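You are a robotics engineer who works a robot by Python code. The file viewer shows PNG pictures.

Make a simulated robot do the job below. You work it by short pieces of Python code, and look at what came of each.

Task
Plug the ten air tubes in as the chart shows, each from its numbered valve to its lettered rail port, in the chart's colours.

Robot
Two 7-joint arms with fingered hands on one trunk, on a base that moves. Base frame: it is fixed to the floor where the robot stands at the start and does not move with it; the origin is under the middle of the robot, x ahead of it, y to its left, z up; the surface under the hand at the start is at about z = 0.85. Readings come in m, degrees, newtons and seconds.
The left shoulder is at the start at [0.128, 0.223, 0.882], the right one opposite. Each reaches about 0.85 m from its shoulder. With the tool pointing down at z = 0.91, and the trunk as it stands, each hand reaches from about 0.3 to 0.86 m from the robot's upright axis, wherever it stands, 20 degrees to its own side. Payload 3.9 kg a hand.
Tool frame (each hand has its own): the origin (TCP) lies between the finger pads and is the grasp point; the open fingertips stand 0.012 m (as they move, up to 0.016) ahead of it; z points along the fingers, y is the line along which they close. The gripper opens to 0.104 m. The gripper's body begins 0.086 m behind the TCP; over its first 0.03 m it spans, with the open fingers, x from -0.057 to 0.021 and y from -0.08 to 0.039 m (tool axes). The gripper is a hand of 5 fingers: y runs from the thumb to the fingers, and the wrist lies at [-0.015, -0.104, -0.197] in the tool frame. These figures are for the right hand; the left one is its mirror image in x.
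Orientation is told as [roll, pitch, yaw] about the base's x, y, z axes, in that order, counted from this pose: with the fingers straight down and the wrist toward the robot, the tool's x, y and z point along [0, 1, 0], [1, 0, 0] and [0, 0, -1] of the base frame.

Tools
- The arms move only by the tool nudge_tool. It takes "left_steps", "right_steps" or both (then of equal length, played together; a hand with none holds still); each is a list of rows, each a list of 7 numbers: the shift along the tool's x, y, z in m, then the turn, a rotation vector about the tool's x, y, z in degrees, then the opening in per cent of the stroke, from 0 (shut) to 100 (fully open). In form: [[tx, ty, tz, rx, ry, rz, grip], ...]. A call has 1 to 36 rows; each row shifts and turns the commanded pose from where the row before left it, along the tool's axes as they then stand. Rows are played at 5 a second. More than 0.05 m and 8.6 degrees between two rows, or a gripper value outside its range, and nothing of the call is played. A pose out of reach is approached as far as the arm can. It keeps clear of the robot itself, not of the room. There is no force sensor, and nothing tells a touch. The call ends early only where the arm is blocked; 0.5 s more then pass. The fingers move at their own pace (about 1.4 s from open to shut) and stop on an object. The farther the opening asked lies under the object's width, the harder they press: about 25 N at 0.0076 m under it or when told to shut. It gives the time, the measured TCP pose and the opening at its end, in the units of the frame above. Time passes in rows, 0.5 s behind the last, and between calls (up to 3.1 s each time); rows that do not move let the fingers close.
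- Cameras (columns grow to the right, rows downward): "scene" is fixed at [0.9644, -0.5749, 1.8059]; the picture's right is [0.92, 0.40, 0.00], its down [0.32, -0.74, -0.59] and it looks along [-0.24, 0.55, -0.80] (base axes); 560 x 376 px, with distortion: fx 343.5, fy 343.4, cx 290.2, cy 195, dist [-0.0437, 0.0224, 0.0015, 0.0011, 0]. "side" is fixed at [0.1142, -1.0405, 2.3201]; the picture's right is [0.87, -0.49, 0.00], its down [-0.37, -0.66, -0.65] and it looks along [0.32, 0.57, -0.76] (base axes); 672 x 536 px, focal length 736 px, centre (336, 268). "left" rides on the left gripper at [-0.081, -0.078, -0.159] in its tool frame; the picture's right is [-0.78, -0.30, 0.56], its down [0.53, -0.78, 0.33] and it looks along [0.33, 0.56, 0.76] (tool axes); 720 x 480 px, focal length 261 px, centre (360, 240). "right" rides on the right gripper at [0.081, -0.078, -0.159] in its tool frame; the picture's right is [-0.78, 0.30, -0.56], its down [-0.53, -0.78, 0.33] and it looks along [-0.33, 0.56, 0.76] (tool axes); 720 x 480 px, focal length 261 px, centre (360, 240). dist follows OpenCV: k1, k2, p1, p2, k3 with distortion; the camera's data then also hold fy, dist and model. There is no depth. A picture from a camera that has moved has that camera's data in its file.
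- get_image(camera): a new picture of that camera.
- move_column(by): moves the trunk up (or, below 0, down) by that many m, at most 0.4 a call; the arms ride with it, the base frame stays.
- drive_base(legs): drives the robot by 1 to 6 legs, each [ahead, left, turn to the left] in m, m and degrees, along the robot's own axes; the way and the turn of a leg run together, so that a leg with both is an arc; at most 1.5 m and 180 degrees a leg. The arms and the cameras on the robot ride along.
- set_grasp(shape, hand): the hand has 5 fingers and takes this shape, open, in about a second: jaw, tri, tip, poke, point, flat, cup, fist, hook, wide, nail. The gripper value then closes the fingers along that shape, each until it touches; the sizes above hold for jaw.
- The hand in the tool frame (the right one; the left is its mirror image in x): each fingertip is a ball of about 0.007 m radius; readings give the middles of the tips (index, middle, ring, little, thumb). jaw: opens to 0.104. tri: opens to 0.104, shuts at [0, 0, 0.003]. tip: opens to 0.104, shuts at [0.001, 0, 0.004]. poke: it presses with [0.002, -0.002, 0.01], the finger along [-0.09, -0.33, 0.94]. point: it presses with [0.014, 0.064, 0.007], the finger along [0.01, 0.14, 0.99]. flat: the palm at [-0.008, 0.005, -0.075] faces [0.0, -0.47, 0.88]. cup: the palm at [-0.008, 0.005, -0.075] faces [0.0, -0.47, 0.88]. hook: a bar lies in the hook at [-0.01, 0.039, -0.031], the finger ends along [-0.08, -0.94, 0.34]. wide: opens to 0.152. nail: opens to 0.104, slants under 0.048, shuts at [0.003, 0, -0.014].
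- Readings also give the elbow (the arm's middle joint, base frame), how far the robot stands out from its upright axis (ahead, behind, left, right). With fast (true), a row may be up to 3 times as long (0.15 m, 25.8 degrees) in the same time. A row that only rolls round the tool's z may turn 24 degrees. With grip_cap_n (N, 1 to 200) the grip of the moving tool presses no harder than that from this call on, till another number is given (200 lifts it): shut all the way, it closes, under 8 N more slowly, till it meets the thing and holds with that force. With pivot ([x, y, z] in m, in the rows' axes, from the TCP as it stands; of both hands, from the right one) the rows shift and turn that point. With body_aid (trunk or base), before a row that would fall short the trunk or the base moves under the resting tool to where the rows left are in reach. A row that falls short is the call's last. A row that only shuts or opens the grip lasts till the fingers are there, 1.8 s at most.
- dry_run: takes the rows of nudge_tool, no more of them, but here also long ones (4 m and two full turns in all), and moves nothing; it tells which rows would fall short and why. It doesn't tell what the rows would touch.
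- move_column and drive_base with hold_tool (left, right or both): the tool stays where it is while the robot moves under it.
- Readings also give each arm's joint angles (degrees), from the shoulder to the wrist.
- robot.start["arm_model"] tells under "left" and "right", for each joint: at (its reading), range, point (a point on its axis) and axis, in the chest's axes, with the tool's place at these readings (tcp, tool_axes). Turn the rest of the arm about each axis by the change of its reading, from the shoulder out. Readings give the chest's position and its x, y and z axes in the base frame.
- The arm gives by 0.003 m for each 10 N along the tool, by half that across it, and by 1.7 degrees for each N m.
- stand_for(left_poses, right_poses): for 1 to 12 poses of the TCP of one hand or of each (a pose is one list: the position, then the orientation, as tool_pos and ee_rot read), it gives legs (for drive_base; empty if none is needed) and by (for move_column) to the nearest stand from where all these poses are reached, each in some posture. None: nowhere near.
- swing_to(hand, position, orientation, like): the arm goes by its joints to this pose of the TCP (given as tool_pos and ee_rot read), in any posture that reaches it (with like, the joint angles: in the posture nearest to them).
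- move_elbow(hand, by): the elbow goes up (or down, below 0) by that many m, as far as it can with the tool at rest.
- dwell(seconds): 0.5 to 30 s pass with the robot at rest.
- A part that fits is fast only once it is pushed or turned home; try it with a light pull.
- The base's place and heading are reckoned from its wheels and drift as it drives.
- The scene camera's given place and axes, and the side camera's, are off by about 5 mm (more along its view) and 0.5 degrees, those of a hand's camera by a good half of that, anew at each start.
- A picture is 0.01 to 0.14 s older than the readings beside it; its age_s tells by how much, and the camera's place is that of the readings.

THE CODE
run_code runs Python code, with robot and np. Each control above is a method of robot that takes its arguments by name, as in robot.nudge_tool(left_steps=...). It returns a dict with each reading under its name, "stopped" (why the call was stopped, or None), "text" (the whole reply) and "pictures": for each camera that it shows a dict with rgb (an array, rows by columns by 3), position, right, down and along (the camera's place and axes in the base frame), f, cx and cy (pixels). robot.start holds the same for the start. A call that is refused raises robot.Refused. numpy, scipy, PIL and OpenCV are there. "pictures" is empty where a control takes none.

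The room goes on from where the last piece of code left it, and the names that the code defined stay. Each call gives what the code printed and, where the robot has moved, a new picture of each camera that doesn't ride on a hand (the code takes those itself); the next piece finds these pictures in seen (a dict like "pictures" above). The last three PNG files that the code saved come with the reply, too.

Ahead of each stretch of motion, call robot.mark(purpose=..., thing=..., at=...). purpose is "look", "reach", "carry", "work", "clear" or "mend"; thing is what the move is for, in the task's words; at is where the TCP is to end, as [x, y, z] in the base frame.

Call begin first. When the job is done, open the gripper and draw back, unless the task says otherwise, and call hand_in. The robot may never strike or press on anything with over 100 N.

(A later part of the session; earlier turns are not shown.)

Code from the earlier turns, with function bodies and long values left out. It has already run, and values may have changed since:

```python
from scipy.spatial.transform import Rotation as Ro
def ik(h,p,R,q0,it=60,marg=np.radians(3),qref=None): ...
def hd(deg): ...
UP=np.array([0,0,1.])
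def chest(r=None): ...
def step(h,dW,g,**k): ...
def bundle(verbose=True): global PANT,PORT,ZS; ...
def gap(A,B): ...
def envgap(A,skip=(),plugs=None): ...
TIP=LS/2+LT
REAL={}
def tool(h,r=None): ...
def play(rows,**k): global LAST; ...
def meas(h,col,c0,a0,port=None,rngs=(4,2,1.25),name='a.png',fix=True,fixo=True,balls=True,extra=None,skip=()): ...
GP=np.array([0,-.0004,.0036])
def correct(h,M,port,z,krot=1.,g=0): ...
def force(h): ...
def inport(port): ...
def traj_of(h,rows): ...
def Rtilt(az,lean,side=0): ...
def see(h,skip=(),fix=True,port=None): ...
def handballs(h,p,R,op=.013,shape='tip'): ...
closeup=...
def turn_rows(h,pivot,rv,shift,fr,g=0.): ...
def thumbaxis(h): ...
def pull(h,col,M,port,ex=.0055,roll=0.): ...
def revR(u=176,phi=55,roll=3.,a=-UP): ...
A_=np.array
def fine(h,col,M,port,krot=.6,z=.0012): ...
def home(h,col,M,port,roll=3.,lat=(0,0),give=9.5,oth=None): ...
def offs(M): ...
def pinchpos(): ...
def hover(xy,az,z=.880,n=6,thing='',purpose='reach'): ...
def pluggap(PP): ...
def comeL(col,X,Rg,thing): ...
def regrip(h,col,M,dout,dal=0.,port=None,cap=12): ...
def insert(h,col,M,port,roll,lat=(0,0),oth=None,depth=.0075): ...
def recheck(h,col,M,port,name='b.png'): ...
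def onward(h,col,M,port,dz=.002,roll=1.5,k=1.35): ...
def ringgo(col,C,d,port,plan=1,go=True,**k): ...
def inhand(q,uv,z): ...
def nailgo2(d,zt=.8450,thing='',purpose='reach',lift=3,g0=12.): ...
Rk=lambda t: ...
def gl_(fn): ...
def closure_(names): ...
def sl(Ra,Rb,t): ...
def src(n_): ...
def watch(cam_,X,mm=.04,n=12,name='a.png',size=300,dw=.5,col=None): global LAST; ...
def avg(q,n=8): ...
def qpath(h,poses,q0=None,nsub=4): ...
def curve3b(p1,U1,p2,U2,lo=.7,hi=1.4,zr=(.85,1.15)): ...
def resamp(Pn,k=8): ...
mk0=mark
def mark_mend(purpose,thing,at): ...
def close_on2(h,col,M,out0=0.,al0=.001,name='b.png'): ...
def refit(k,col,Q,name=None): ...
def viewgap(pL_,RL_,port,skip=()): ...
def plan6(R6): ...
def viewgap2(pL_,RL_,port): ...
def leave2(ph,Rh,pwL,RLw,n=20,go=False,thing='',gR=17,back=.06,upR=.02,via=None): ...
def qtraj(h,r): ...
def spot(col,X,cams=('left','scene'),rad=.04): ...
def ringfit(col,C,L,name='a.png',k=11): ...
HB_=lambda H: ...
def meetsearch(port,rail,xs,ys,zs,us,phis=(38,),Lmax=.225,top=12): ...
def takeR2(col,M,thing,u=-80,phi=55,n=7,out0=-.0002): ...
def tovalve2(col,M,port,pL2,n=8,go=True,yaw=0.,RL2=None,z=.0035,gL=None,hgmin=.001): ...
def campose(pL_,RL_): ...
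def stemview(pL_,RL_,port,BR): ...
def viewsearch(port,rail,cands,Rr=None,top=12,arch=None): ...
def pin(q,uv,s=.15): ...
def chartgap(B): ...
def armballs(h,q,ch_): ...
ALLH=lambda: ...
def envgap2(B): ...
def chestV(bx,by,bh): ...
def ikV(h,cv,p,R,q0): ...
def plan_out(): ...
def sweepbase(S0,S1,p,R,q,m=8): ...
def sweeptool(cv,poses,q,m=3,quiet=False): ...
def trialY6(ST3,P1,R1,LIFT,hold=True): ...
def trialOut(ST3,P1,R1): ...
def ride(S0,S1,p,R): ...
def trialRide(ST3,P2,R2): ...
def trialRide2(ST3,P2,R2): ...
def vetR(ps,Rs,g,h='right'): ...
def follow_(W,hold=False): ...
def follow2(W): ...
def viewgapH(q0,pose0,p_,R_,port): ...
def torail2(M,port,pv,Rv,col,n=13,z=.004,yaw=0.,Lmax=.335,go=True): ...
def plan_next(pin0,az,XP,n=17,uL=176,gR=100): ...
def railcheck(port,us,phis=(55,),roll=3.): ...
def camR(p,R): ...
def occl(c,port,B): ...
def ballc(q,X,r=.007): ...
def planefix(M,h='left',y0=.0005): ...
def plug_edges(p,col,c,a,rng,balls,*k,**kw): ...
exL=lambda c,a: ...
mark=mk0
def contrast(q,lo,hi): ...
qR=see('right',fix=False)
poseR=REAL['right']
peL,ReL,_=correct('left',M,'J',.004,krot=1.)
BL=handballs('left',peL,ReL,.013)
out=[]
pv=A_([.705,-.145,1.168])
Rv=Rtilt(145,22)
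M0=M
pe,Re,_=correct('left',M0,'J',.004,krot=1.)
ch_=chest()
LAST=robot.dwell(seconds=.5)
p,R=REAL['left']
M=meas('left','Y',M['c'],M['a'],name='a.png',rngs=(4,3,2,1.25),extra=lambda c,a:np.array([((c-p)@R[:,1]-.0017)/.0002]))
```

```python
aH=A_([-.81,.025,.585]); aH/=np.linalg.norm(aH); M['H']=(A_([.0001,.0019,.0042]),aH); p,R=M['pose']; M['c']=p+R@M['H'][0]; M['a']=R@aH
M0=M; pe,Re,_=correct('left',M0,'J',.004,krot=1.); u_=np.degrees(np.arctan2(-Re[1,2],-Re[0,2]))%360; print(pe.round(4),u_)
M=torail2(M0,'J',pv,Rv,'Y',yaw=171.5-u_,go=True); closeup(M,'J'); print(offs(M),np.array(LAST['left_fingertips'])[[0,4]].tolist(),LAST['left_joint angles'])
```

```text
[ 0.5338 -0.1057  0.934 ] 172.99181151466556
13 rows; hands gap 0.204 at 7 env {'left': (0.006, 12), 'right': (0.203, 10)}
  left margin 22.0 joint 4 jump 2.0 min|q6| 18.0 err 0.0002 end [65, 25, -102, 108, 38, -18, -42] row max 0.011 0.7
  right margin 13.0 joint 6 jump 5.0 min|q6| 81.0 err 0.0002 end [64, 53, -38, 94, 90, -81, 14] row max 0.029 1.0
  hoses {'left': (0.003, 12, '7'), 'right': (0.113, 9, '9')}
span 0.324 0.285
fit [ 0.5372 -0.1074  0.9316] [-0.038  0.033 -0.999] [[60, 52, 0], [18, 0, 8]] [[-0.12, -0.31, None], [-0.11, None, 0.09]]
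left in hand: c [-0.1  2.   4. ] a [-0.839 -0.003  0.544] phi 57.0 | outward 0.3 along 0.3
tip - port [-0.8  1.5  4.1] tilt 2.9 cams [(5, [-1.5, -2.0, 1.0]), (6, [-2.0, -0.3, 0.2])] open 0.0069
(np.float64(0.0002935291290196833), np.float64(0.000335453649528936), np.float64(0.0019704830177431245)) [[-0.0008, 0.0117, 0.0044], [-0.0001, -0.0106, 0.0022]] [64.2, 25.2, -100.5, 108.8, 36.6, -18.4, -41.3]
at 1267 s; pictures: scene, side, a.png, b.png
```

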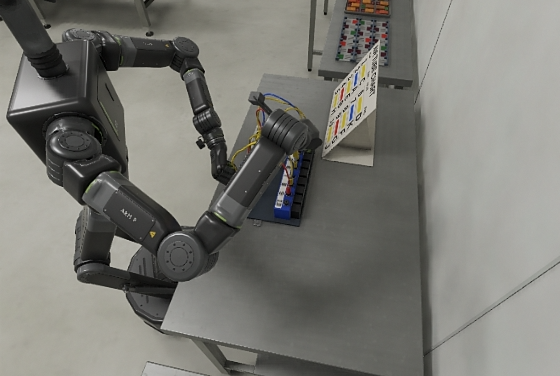

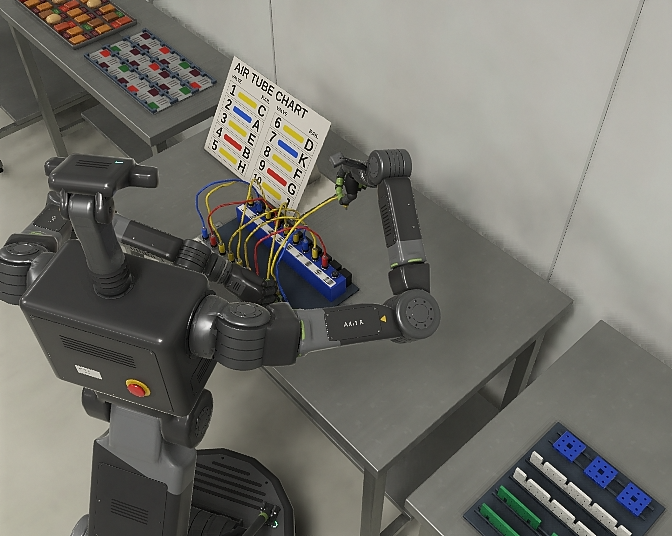

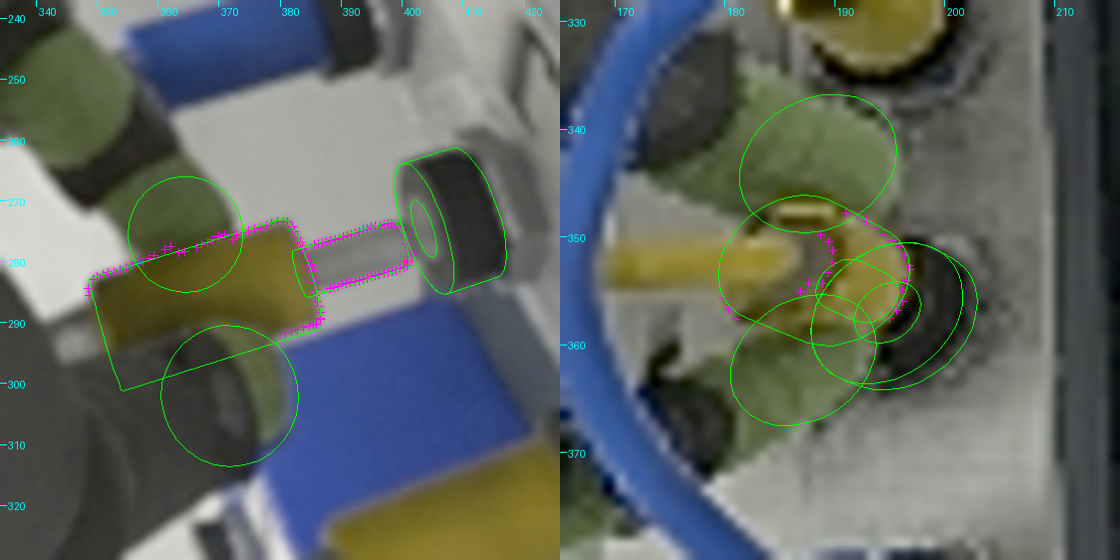

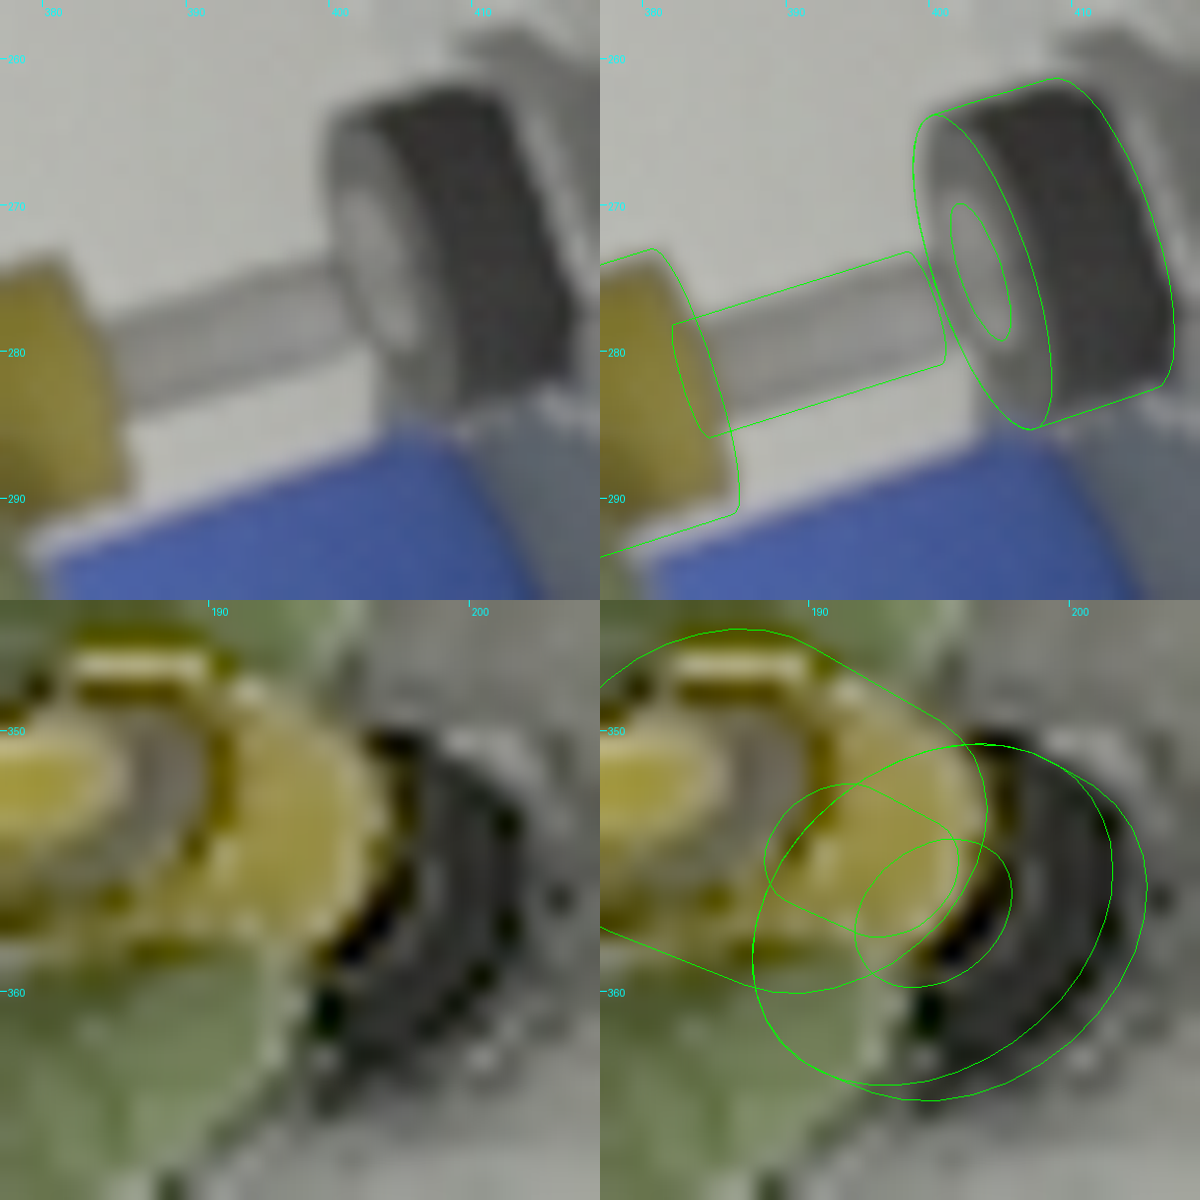

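```python
M=fine('left','Y',M,'J'); closeup(M,'J'); print(offs(M), np.array(LAST['left_fingertips'])[[0,4]].tolist(),LAST['left_joint angles'])
```

```text
fit [ 0.5368 -0.1085  0.9286] [-0.032  0.024 -0.999] [[58, 52, 0], [20, 0, 8]] [[-0.06, -0.2, None], [-0.02, None, 0.1]]
left in hand: c [-0.3  1.7  3.6] a [-0.846 -0.012  0.534] phi 57.7 | outward -0.1 along 0.3
tip - port [-1.   0.2  1. ] tilt 2.3 cams [(4, [-1.0, -1.7, 0.7]), (6, [-2.0, -0.2, 0.2])] open 0.0069
(np.float64(-0.00014233247819051532), np.float64(0.00028588489299887025), np.float64(0.0016823180768811164)) [[-0.0008, 0.0117, 0.0044], [-0.0001, -0.0106, 0.0022]] [62.5, 25.6, -99.9, 108.3, 35.2, -16.9, -41.6]
at 1271 s; pictures: scene, side, a.png, b.png
```

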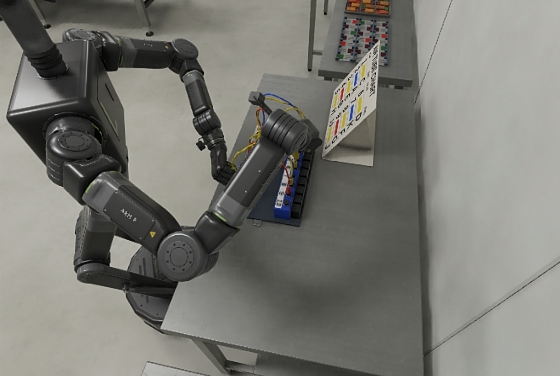

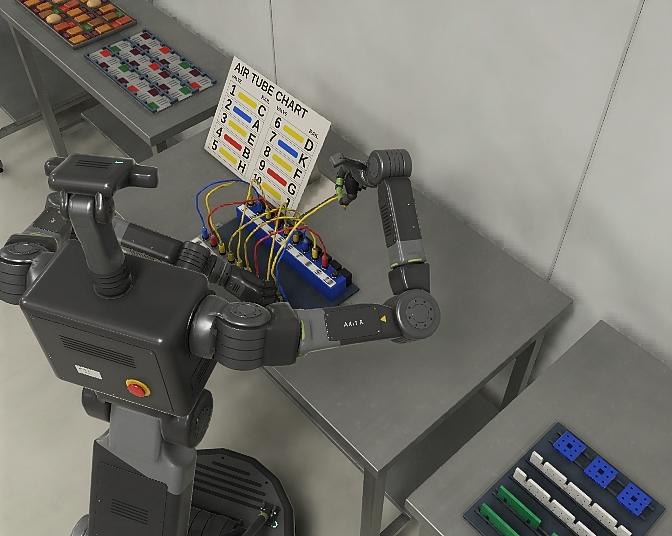

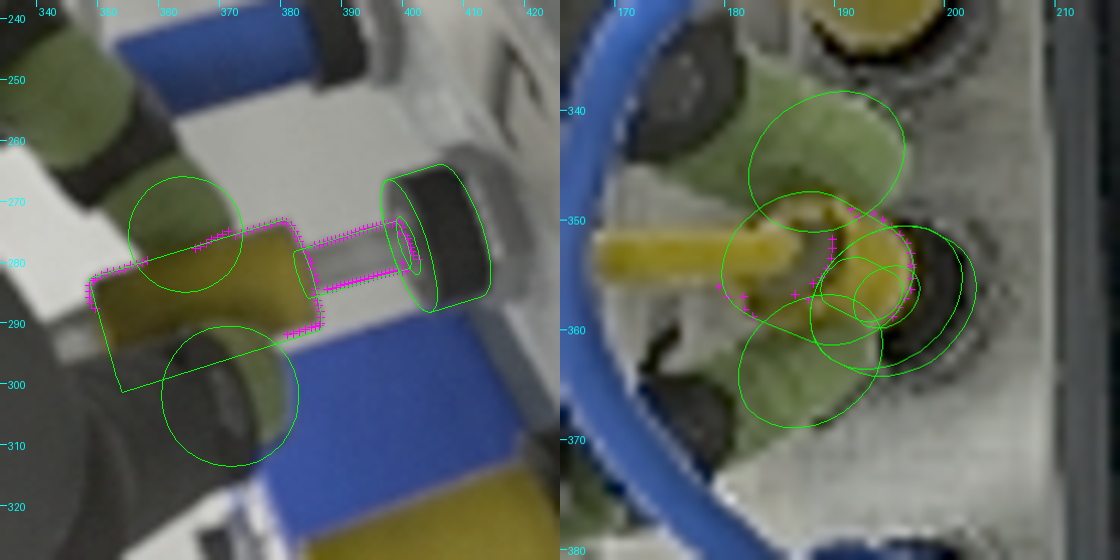

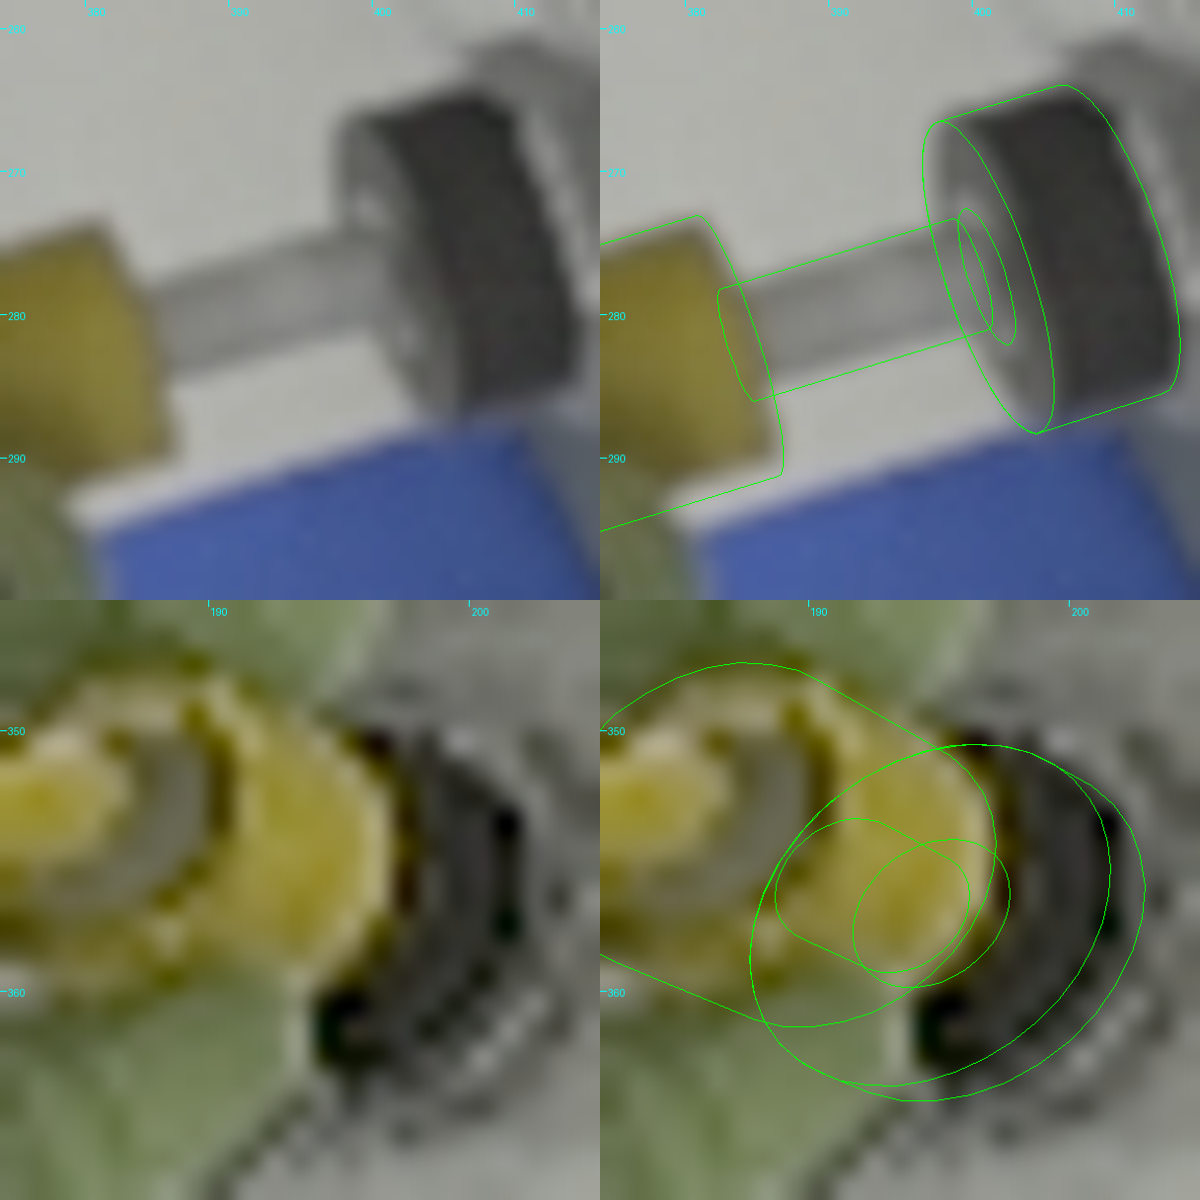

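```python
M['err']=A_([-.0008,.0002,.001])
M=insert('left','Y',M,'J',6,lat=(-.0008,.0013)); print(offs(M),LAST['left_joint angles'])
```

```text
fit [ 0.5387 -0.1098  0.924 ] [-0.027  0.023 -0.999] [[59, 24, 0], [16, 0, 7]] [[-0.05, -0.44, None], [-0.01, None, 0.22]]
left in hand: c [0.9 2.1 3.5] a [-0.847 -0.029  0.531] phi 57.9 | outward 0.4 along -0.9
tip - port [ 1.  -1.2 -3.6] tilt 2.0 cams [(4, [-1.5, -0.6, 0.4]), (6, [-1.9, -0.2, 0.4])] open 0.0069
give [ 0.6 -1.   2.8] turn [-0.14 -0.4  -0.06]
push 15.8
hands gap 0.241
fit [ 0.538  -0.1101  0.921 ] [-0.038  0.068 -0.997] [[55, 16, 0], [26, 0, 10]] [[-0.09, -0.17, None], [0.09, None, 0.2]]
left in hand: c [6.1 3.3 1.9] a [-0.851 -0.164  0.499] phi 59.6 | outward 1.6 along -6.6
tip - port [ 0.  -0.4 -6.6] tilt 4.4 cams [(4, [-0.5, -1.6, 0.2]), (6, [-0.9, 0.5, -0.6])] open 0.0059
give [-0.7 -1.8 10. ] turn [-0.5  -0.97 -0.17]
[[-0.0008, 0.0117, 0.0044], [0.0081, -0.0086, 0.0012]]
(np.float64(0.0015866961656981681), np.float64(-0.006625178143879239), np.float64(0.0033017240867713876)) [60.8, 26.2, -101.8, 103.9, 36.5, -6.5, -42.0]
at 1274 s; pictures: scene, side, b.png
```

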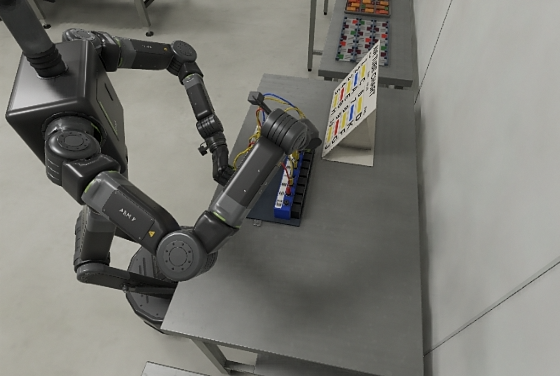

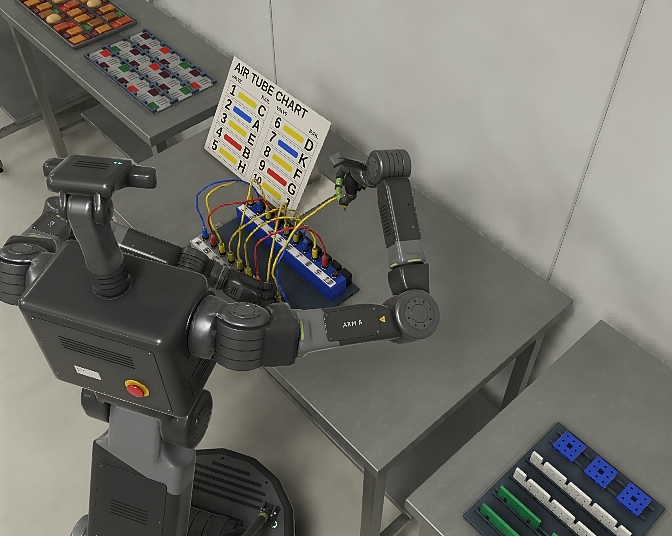

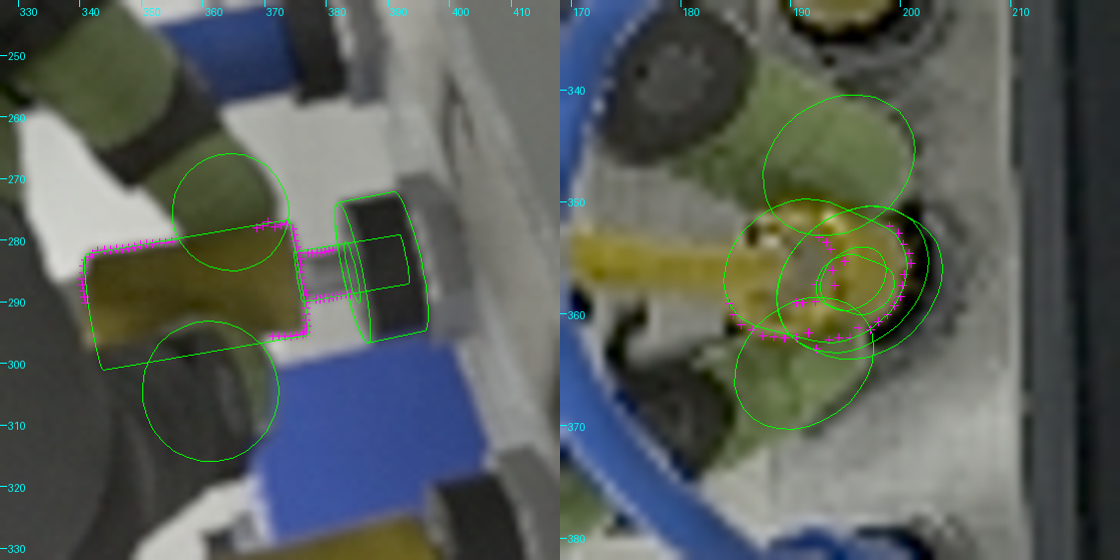

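```python
h='left'; pa,Ra=tool(h); mark('work','yellow tube into port J',pa+[-.0009,.0024,0])
play({h:turn_rows(h,pa+Ra@GP,(0,0,0),(-.0009,.0024,0),[.4,.35,.25])})
M=meas(h,'Y',M['c']-UP*.002,M['a'],port='J',fix=False,fixo=False,extra=inport('J'),name='b.png',rngs=(7,5,3,2,1.25)); M['give']=force(h); print(np.array(LAST['left_fingertips'])[[0,4]].tolist())
```

```text
fit [ 0.538  -0.1105  0.9208] [-0.061  0.087 -0.994] [[48, 11, 0], [29, 0, 10]] [[0.0, -0.06, None], [0.01, None, -0.2]]
left in hand: c [6.5 4.1 2.5] a [-0.861 -0.181  0.475] phi 61.1 | outward 2.2 along -7.0
tip - port [-0.5 -0.2 -6.7] tilt 6.1 cams [(4, [-0.9, -1.8, -0.7]), (6, [-0.8, -0.0, 0.3])] open 0.0059
give [-0.3 -3.6  9.6] turn [-0.65 -0.97 -0.29]
[[-0.0017, 0.0114, 0.0038], [0.0081, -0.0086, 0.0012]]
at 1275 s; pictures: scene, side, b.png
```

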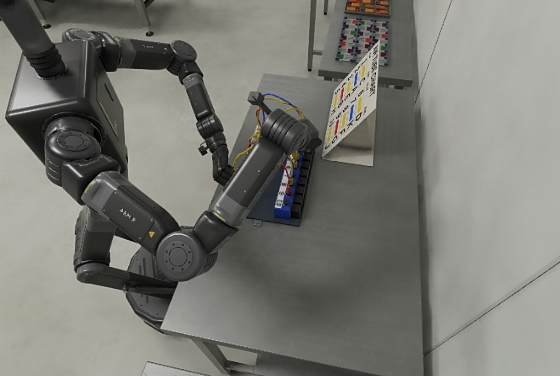

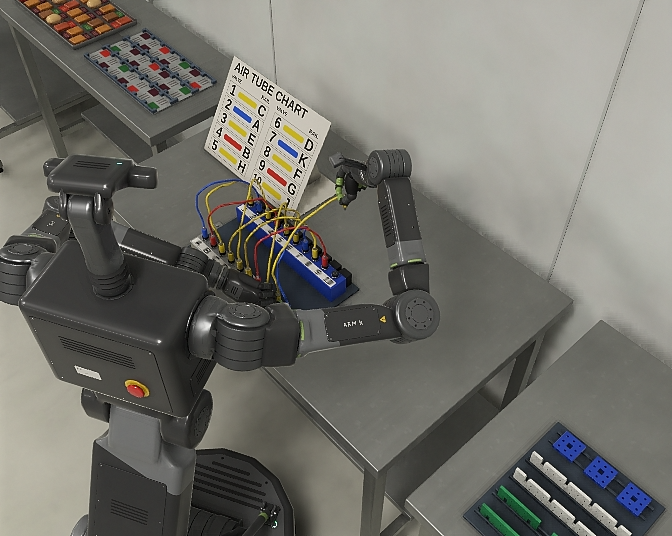

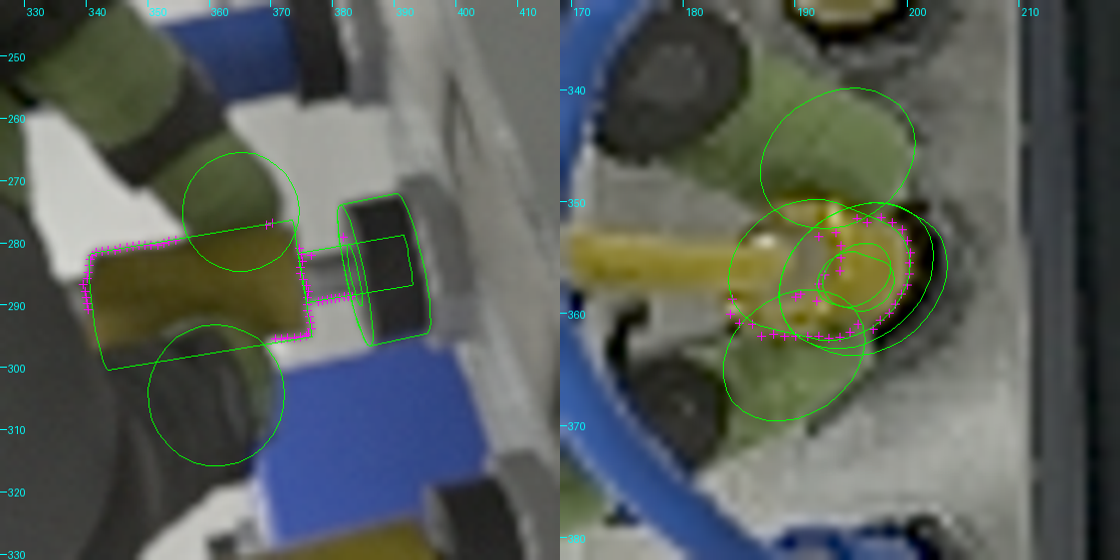

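```python
mark=mark_mend; pa,Ra=tool(h); mark('work','yellow tube in port J, take the load off',pa+[.0003,-.0025,.009])
play({h:turn_rows(h,pa+Ra@GP,(0,0,0),(.0003,-.0025,.009),[.25,.3,.27,.18])})
M=meas(h,'Y',M['c'],A_([-.03,.03,-1]),port='J',fix=False,fixo=False,extra=inport('J'),name='b.png',rngs=(5,3,2,1.25)); M['give']=force(h); print(np.array(LAST['left_fingertips'])[[0,4]].tolist()); print(REAL['left'][1].round(3),revR(172).round(3))
```

```text
fit [ 0.5376 -0.1099  0.9211] [-0.013  0.044 -0.999] [[55, 11, 0], [33, 0, 8]] [[-0.05, -0.09, None], [0.16, None, 0.1]]
left in hand: c [4.9 3.3 2.6] a [-0.832 -0.14   0.536] phi 57.2 | outward 1.8 along -5.1
tip - port [ 0.3 -0.7 -6.5] tilt 2.6 cams [(3, [-2.2, -2.4, 0.6]), (6, [-0.8, 0.4, -0.4])] open 0.0054
give [-0.4 -1.4  2.6] turn [-0.09 -0.34  0.01]
[[-0.0009, 0.011, 0.004], [0.0065, -0.0101, 0.0024]]
[[ 0.564 -0.16   0.81 ]
 [-0.009 -0.982 -0.188]
 [ 0.826  0.099 -0.555]] [[ 0.574 -0.139  0.807]
 [-0.037 -0.989 -0.144]
 [ 0.818  0.052 -0.573]]
at 1276 s; pictures: scene, side, b.png
```

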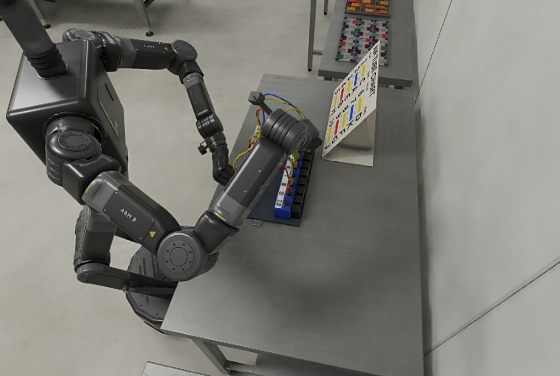

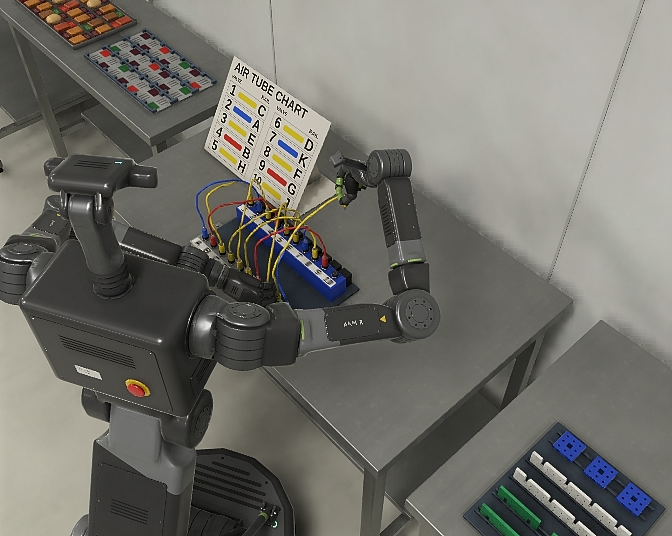

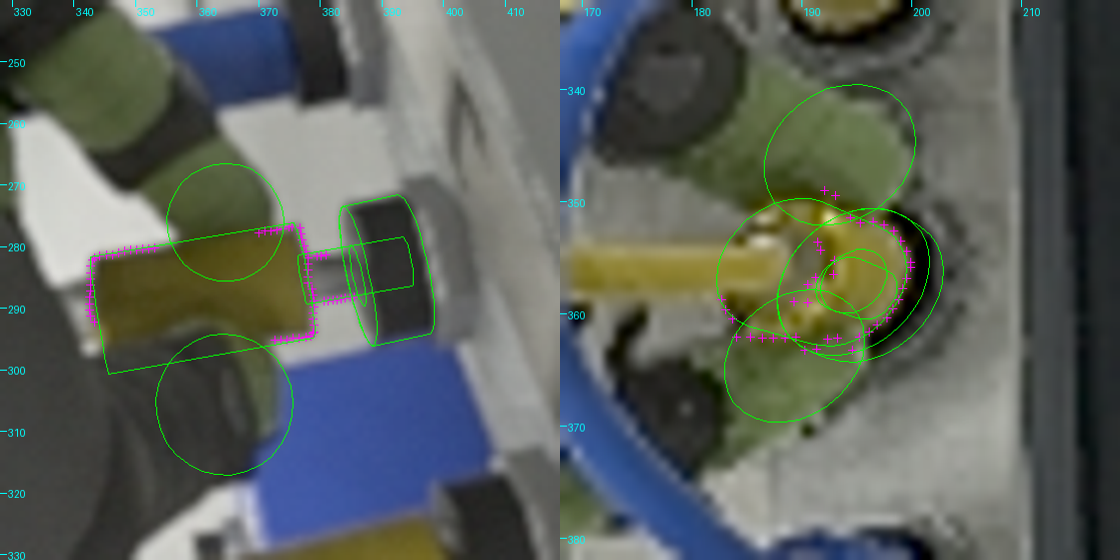

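```python
pa,Ra=tool(h); mark('reach','yellow tube in port J (regrip)',pa+UP*.006)
play({h:[step(h,(0,-.001,.002),0),[0,0,0,0,0,0,18.],step(h,(0,.0005,.0035),18),step(h,(0,.0005,.003),18)]},grip_cap_n=12)
M=meas(h,'Y',M['c'],-UP,port='J',extra=inport('J'),name='b.png',rngs=(5,3,2,1.25)); print(np.array(LAST['left_fingertips'])[[0,4]].tolist())
```

```text
fit [ 0.5379 -0.1095  0.9207] [-0.037  0.082 -0.996] [[102, 15, 0], [29, 0, 11]] [[-0.33, -0.68, None], [0.02, None, -0.41]]
left in hand: c [-0.9  3.3  6.9] a [-0.842 -0.17   0.512] phi 58.7 | outward 2.3 along 1.8
tip - port [-0.1  0.6 -6.8] tilt 5.2 cams [(4, [-2.2, -2.3, 0.5]), (6, [-0.8, 0.3, -0.3])] open 0.0192
[[0.0003, 0.0169, 0.0038], [-0.0004, -0.0178, 0.0028]]
at 1278 s; pictures: scene, side, b.png
```

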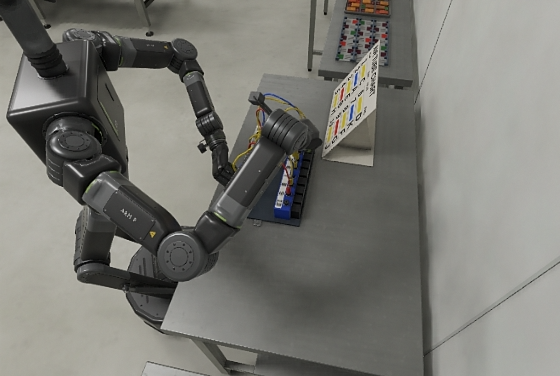

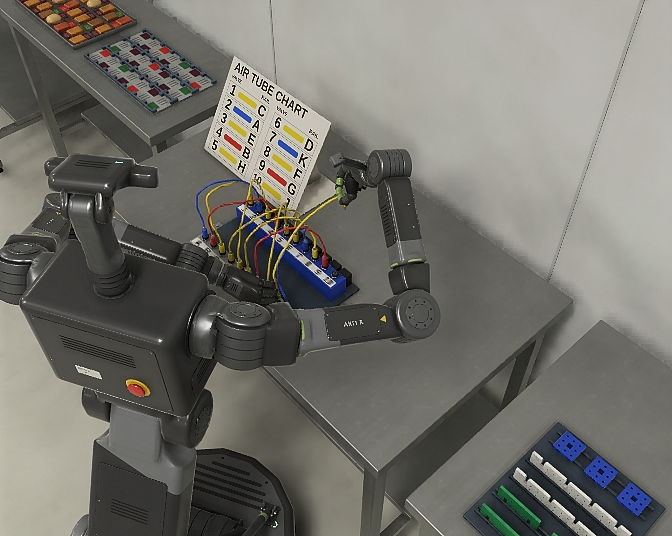

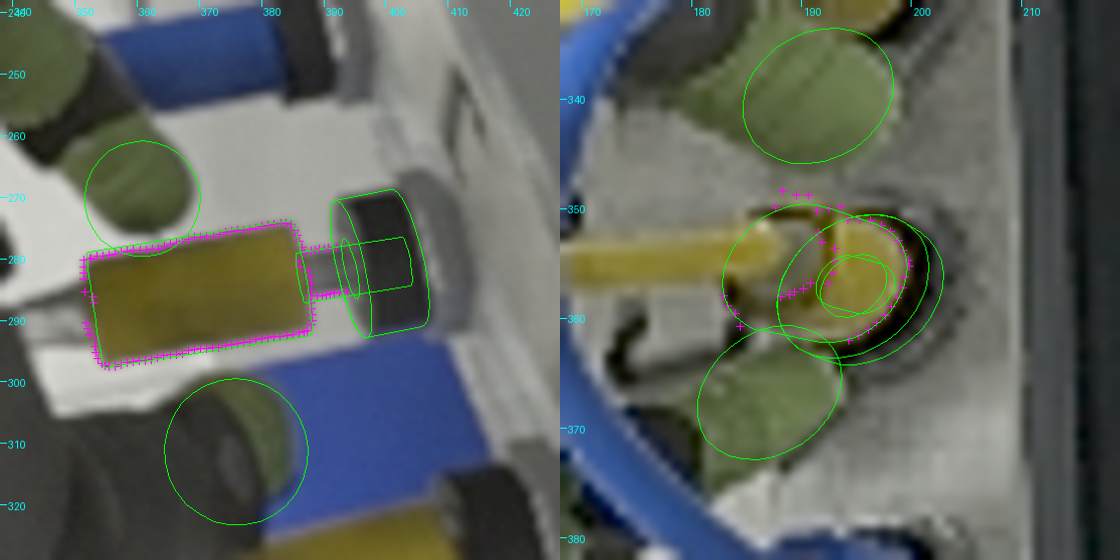

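```python
pt,Rt=M['pose']; cu=PORT['J']+UP*(TIP-.0067); nn=np.cross(-UP,Rt[:,1]); nn/=np.linalg.norm(nn); nn*=np.sign(nn@Rt[:,2]); v=cu-(pt+Rt@GP)
print('upright centre in hand',((cu-pt)@Rt*1e3).round(1),'outward',round(v@nn*1e3,1),PORT['J'])
dW=nn*(v@nn-.0004)-UP*(v@-UP-.002)+Rt[:,1]*((cu-pt)@Rt[:,1]-.0016); print((dW*1e3).round(1))
play({h:[step(h,dW,18),step(h,(0,0,0),18),step(h,(0,0,0),0)]},grip_cap_n=25); LAST=robot.dwell(seconds=.5)
M=meas(h,'Y',cu,-UP,port='J',extra=inport('J'),name='b.png',rngs=(5,3,2,1.25)); M['give']=force(h); print(np.array(LAST['left_fingertips'])[[0,4]].tolist())
```

```text
upright centre in hand [-1.2  2.   5.8] outward 1.1 [ 0.537  -0.1081  0.9021]
[ 0.6 -0.5  0. ]
fit [ 0.5373 -0.1083  0.9209] [ 0.007  0.006 -1.   ] [[46, 12, 0], [22, 0, 11]] [[-0.05, -0.48, None], [-0.08, None, -0.01]]
left in hand: c [-1.2  1.7  5.4] a [-0.819 -0.103  0.564] phi 55.4 | outward 0.8 along 1.8
tip - port [ 0.5 -0.1 -6.7] tilt 0.5 cams [(4, [-0.8, -1.6, 0.4]), (6, [-0.8, 0.4, -0.4])] open 0.0072
give [0. 0. 0.] turn [0. 0. 0.]
[[-0.0004, 0.0107, 0.004], [-0.0004, -0.0111, 0.0031]]
at 1280 s; pictures: scene, side, b.png
```

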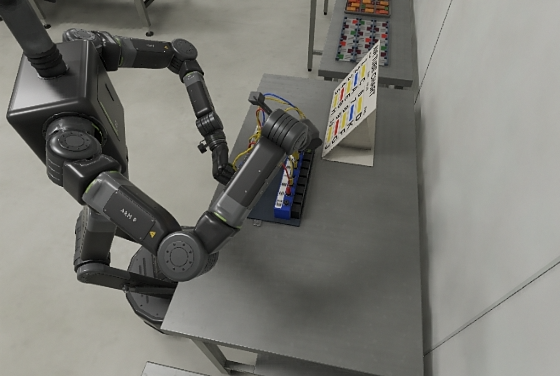

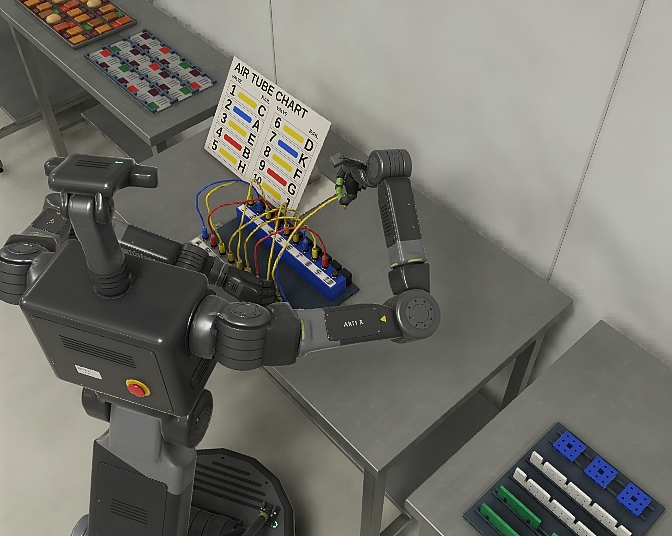

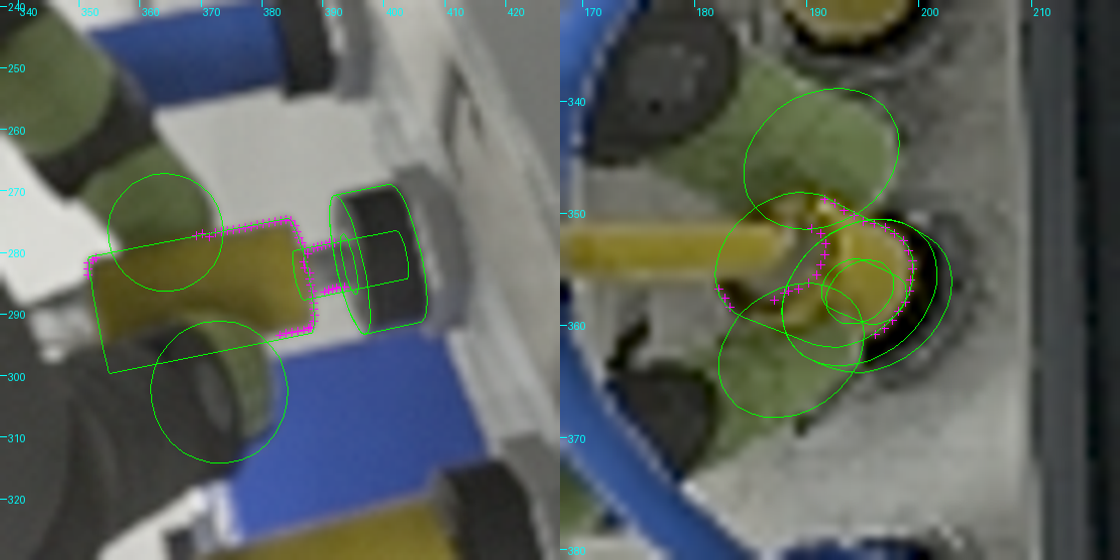

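```python
mark=mk0; mark('work','yellow tube into port J',tool(h)[0]-UP*.007)
M=home('left','Y',M,'J',roll=5.,lat=(-.0008,.0017),give=8.5); print(offs(M), np.array(LAST['left_fingertips'])[[0,4]].tolist())
```

```text
push 14.5
hands gap 0.239
fit [ 0.5375 -0.109   0.9189] [ 0.007  0.036 -0.999] [[56, 4, 0], [20, 0, 7]] [[-0.06, -1.02, None], [0.04, None, -0.13]]
left in hand: c [3.  2.9 3.8] a [-0.814 -0.224  0.536] phi 56.7 | outward 1.8 along -3.0
tip - port [ 0.7 -0.  -8.7] tilt 2.1 cams [(3, [-1.4, -1.4, -0.5]), (7, [-1.0, 0.0, -0.0])] open 0.0071
give [ 0.1 -1.6  7.7] turn [-0.49 -0.85 -0.45]
(np.float64(0.001823654726948299), np.float64(-0.0030386380979632306), np.float64(0.0028700643640882824)) [[-0.0004, 0.0107, 0.004], [0.0054, -0.0108, 0.0023]]
at 1281 s; pictures: scene, side, b.png
```

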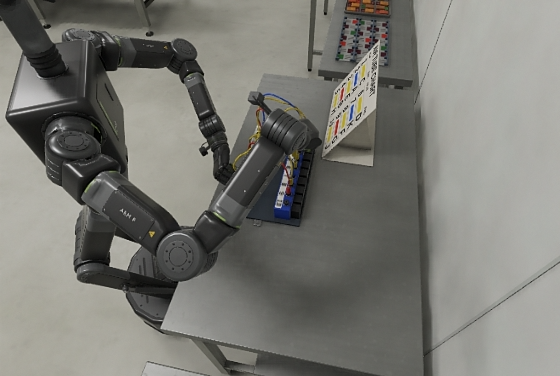

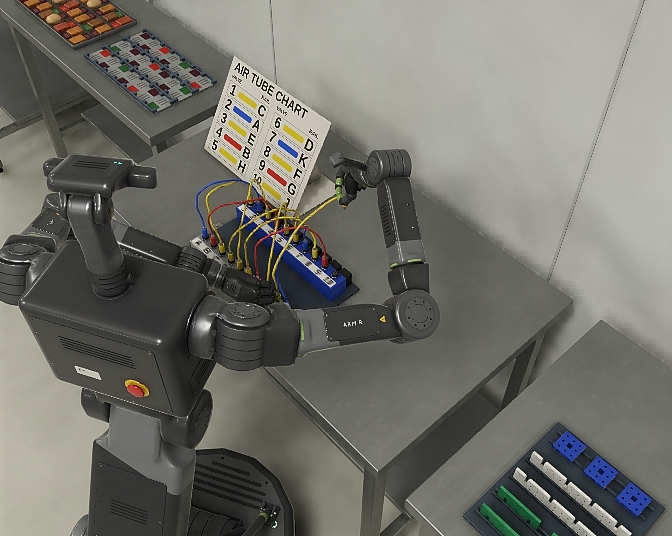

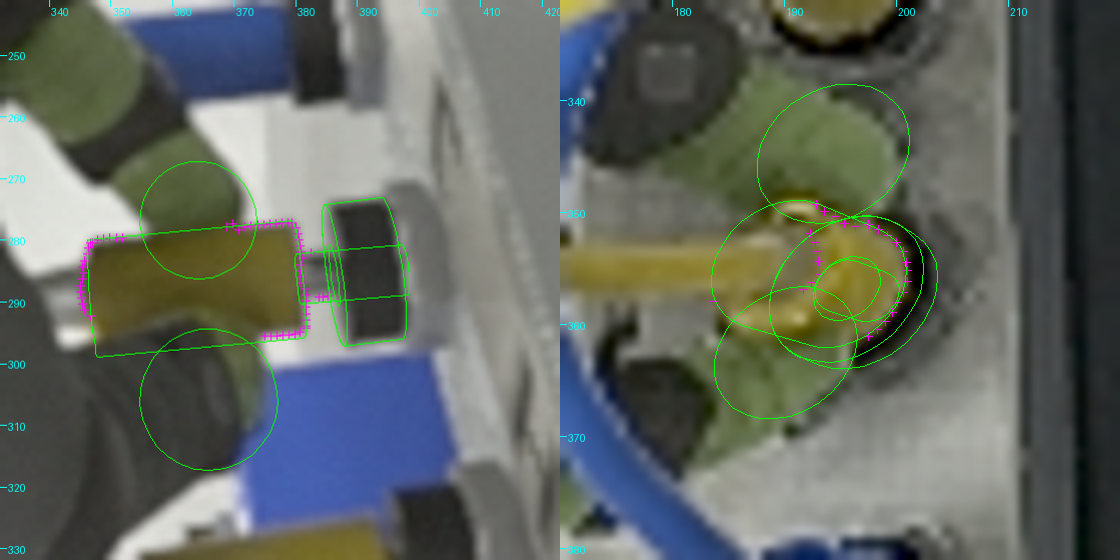

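```python
pa,Ra=tool(h)
rows={h:turn_rows(h,pa+Ra@GP,thumbaxis(h)*3.,(0,.0003,-.0045),[.35,.35,.3])}
p_,R_=[x[-1] for x in traj_of(h,rows[h])]; print(envgap(handballs(h,REAL[h][0]-UP*.0045,R_,.013),('J',)).round(4))
play(rows)
M=meas(h,'Y',M['c']-UP*.002,M['a'],port='J',fix=False,fixo=False,extra=inport('J'),name='b.png',rngs=(6,4,3,2,1.25)); M['give']=force(h); print(offs(M),np.array(LAST['left_fingertips'])[[0,4]].tolist())
```

```text
0.0004
fit [ 0.5368 -0.1079  0.9129] [ 0.017 -0.001 -1.   ] [[21, 0, 0], [21, 0, 9]] [[0.15, None, None], [0.04, None, 0.06]]
left in hand: c [1.2 5.2 2.8] a [-0.801 -0.242  0.547] phi 55.7 | outward -0.0 along -2.7
tip - port [  0.2   0.1 -14.7] tilt 1.0 cams [(0, [0.0, 0.0, 0.0]), (7, [-1.0, -0.0, -0.0])] open 0.0067
give [1.6 1.1 6.4] turn [-0.56 -0.79 -0.49]
(np.float64(-7.086512857362941e-06), np.float64(-0.002745312057105625), np.float64(0.005182850622733777)) [[-0.0004, 0.0107, 0.004], [0.0042, -0.01, 0.0021]]
at 1283 s; pictures: scene, side, b.png
```

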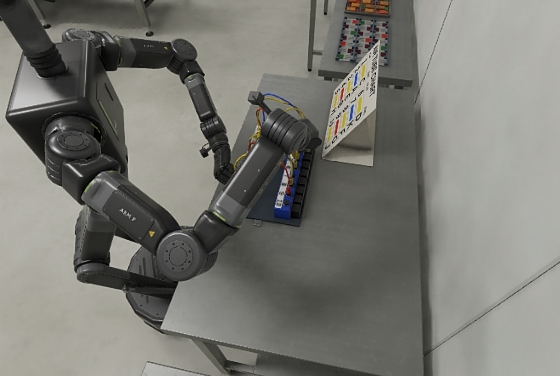

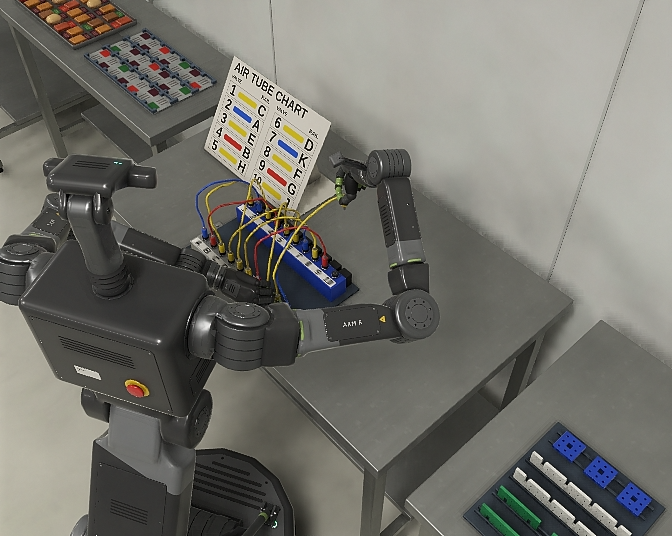

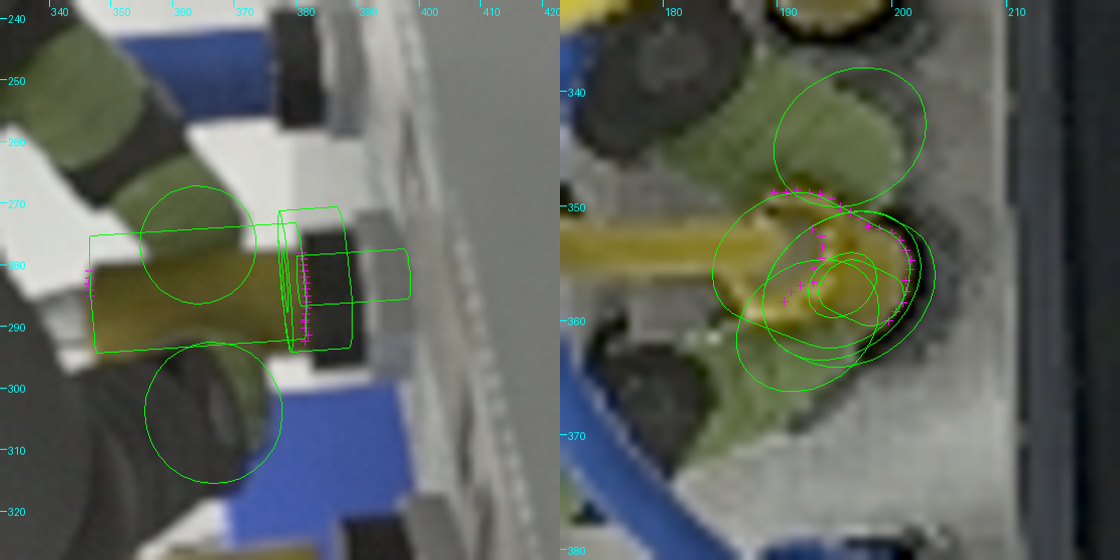

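```python
M['give']=A_([0,-1.5,7.9])
M=pull('left','Y',M,'J',ex=.0045,roll=-8); print(offs(M),LAST['left_joint angles'],np.array(LAST['left_fingertips'])[[0,4]].tolist())
```

```text
fit [ 0.5374 -0.1073  0.9146] [ 0.005 -0.048 -0.999] [[45, 0, 0], [23, 0, 10]] [[-0.04, None, None], [-0.06, None, -0.0]]
left in hand: c [-0.5  2.1  5.7] a [-0.818 -0.052  0.573] phi 55.0 | outward 1.5 along 1.5
tip - port [  0.5  -0.5 -13. ] tilt 2.8 cams [(4, [-1.5, -1.8, 0.9]), (7, [0.0, -1.2, 0.2])] open 0.0069
give [ 0.2 -0.5 -0.2] turn [-0.13  0.11 -0.32]
(np.float64(0.0014678978764850522), np.float64(0.0014853438120367723), np.float64(0.002061530918320016)) [62.5, 26.3, -102.9, 104.5, 37.3, -6.8, -41.0] [[-0.0004, 0.0107, 0.004], [-0.0007, -0.0106, 0.0028]]
at 1284 s; pictures: scene, side, c.png
```

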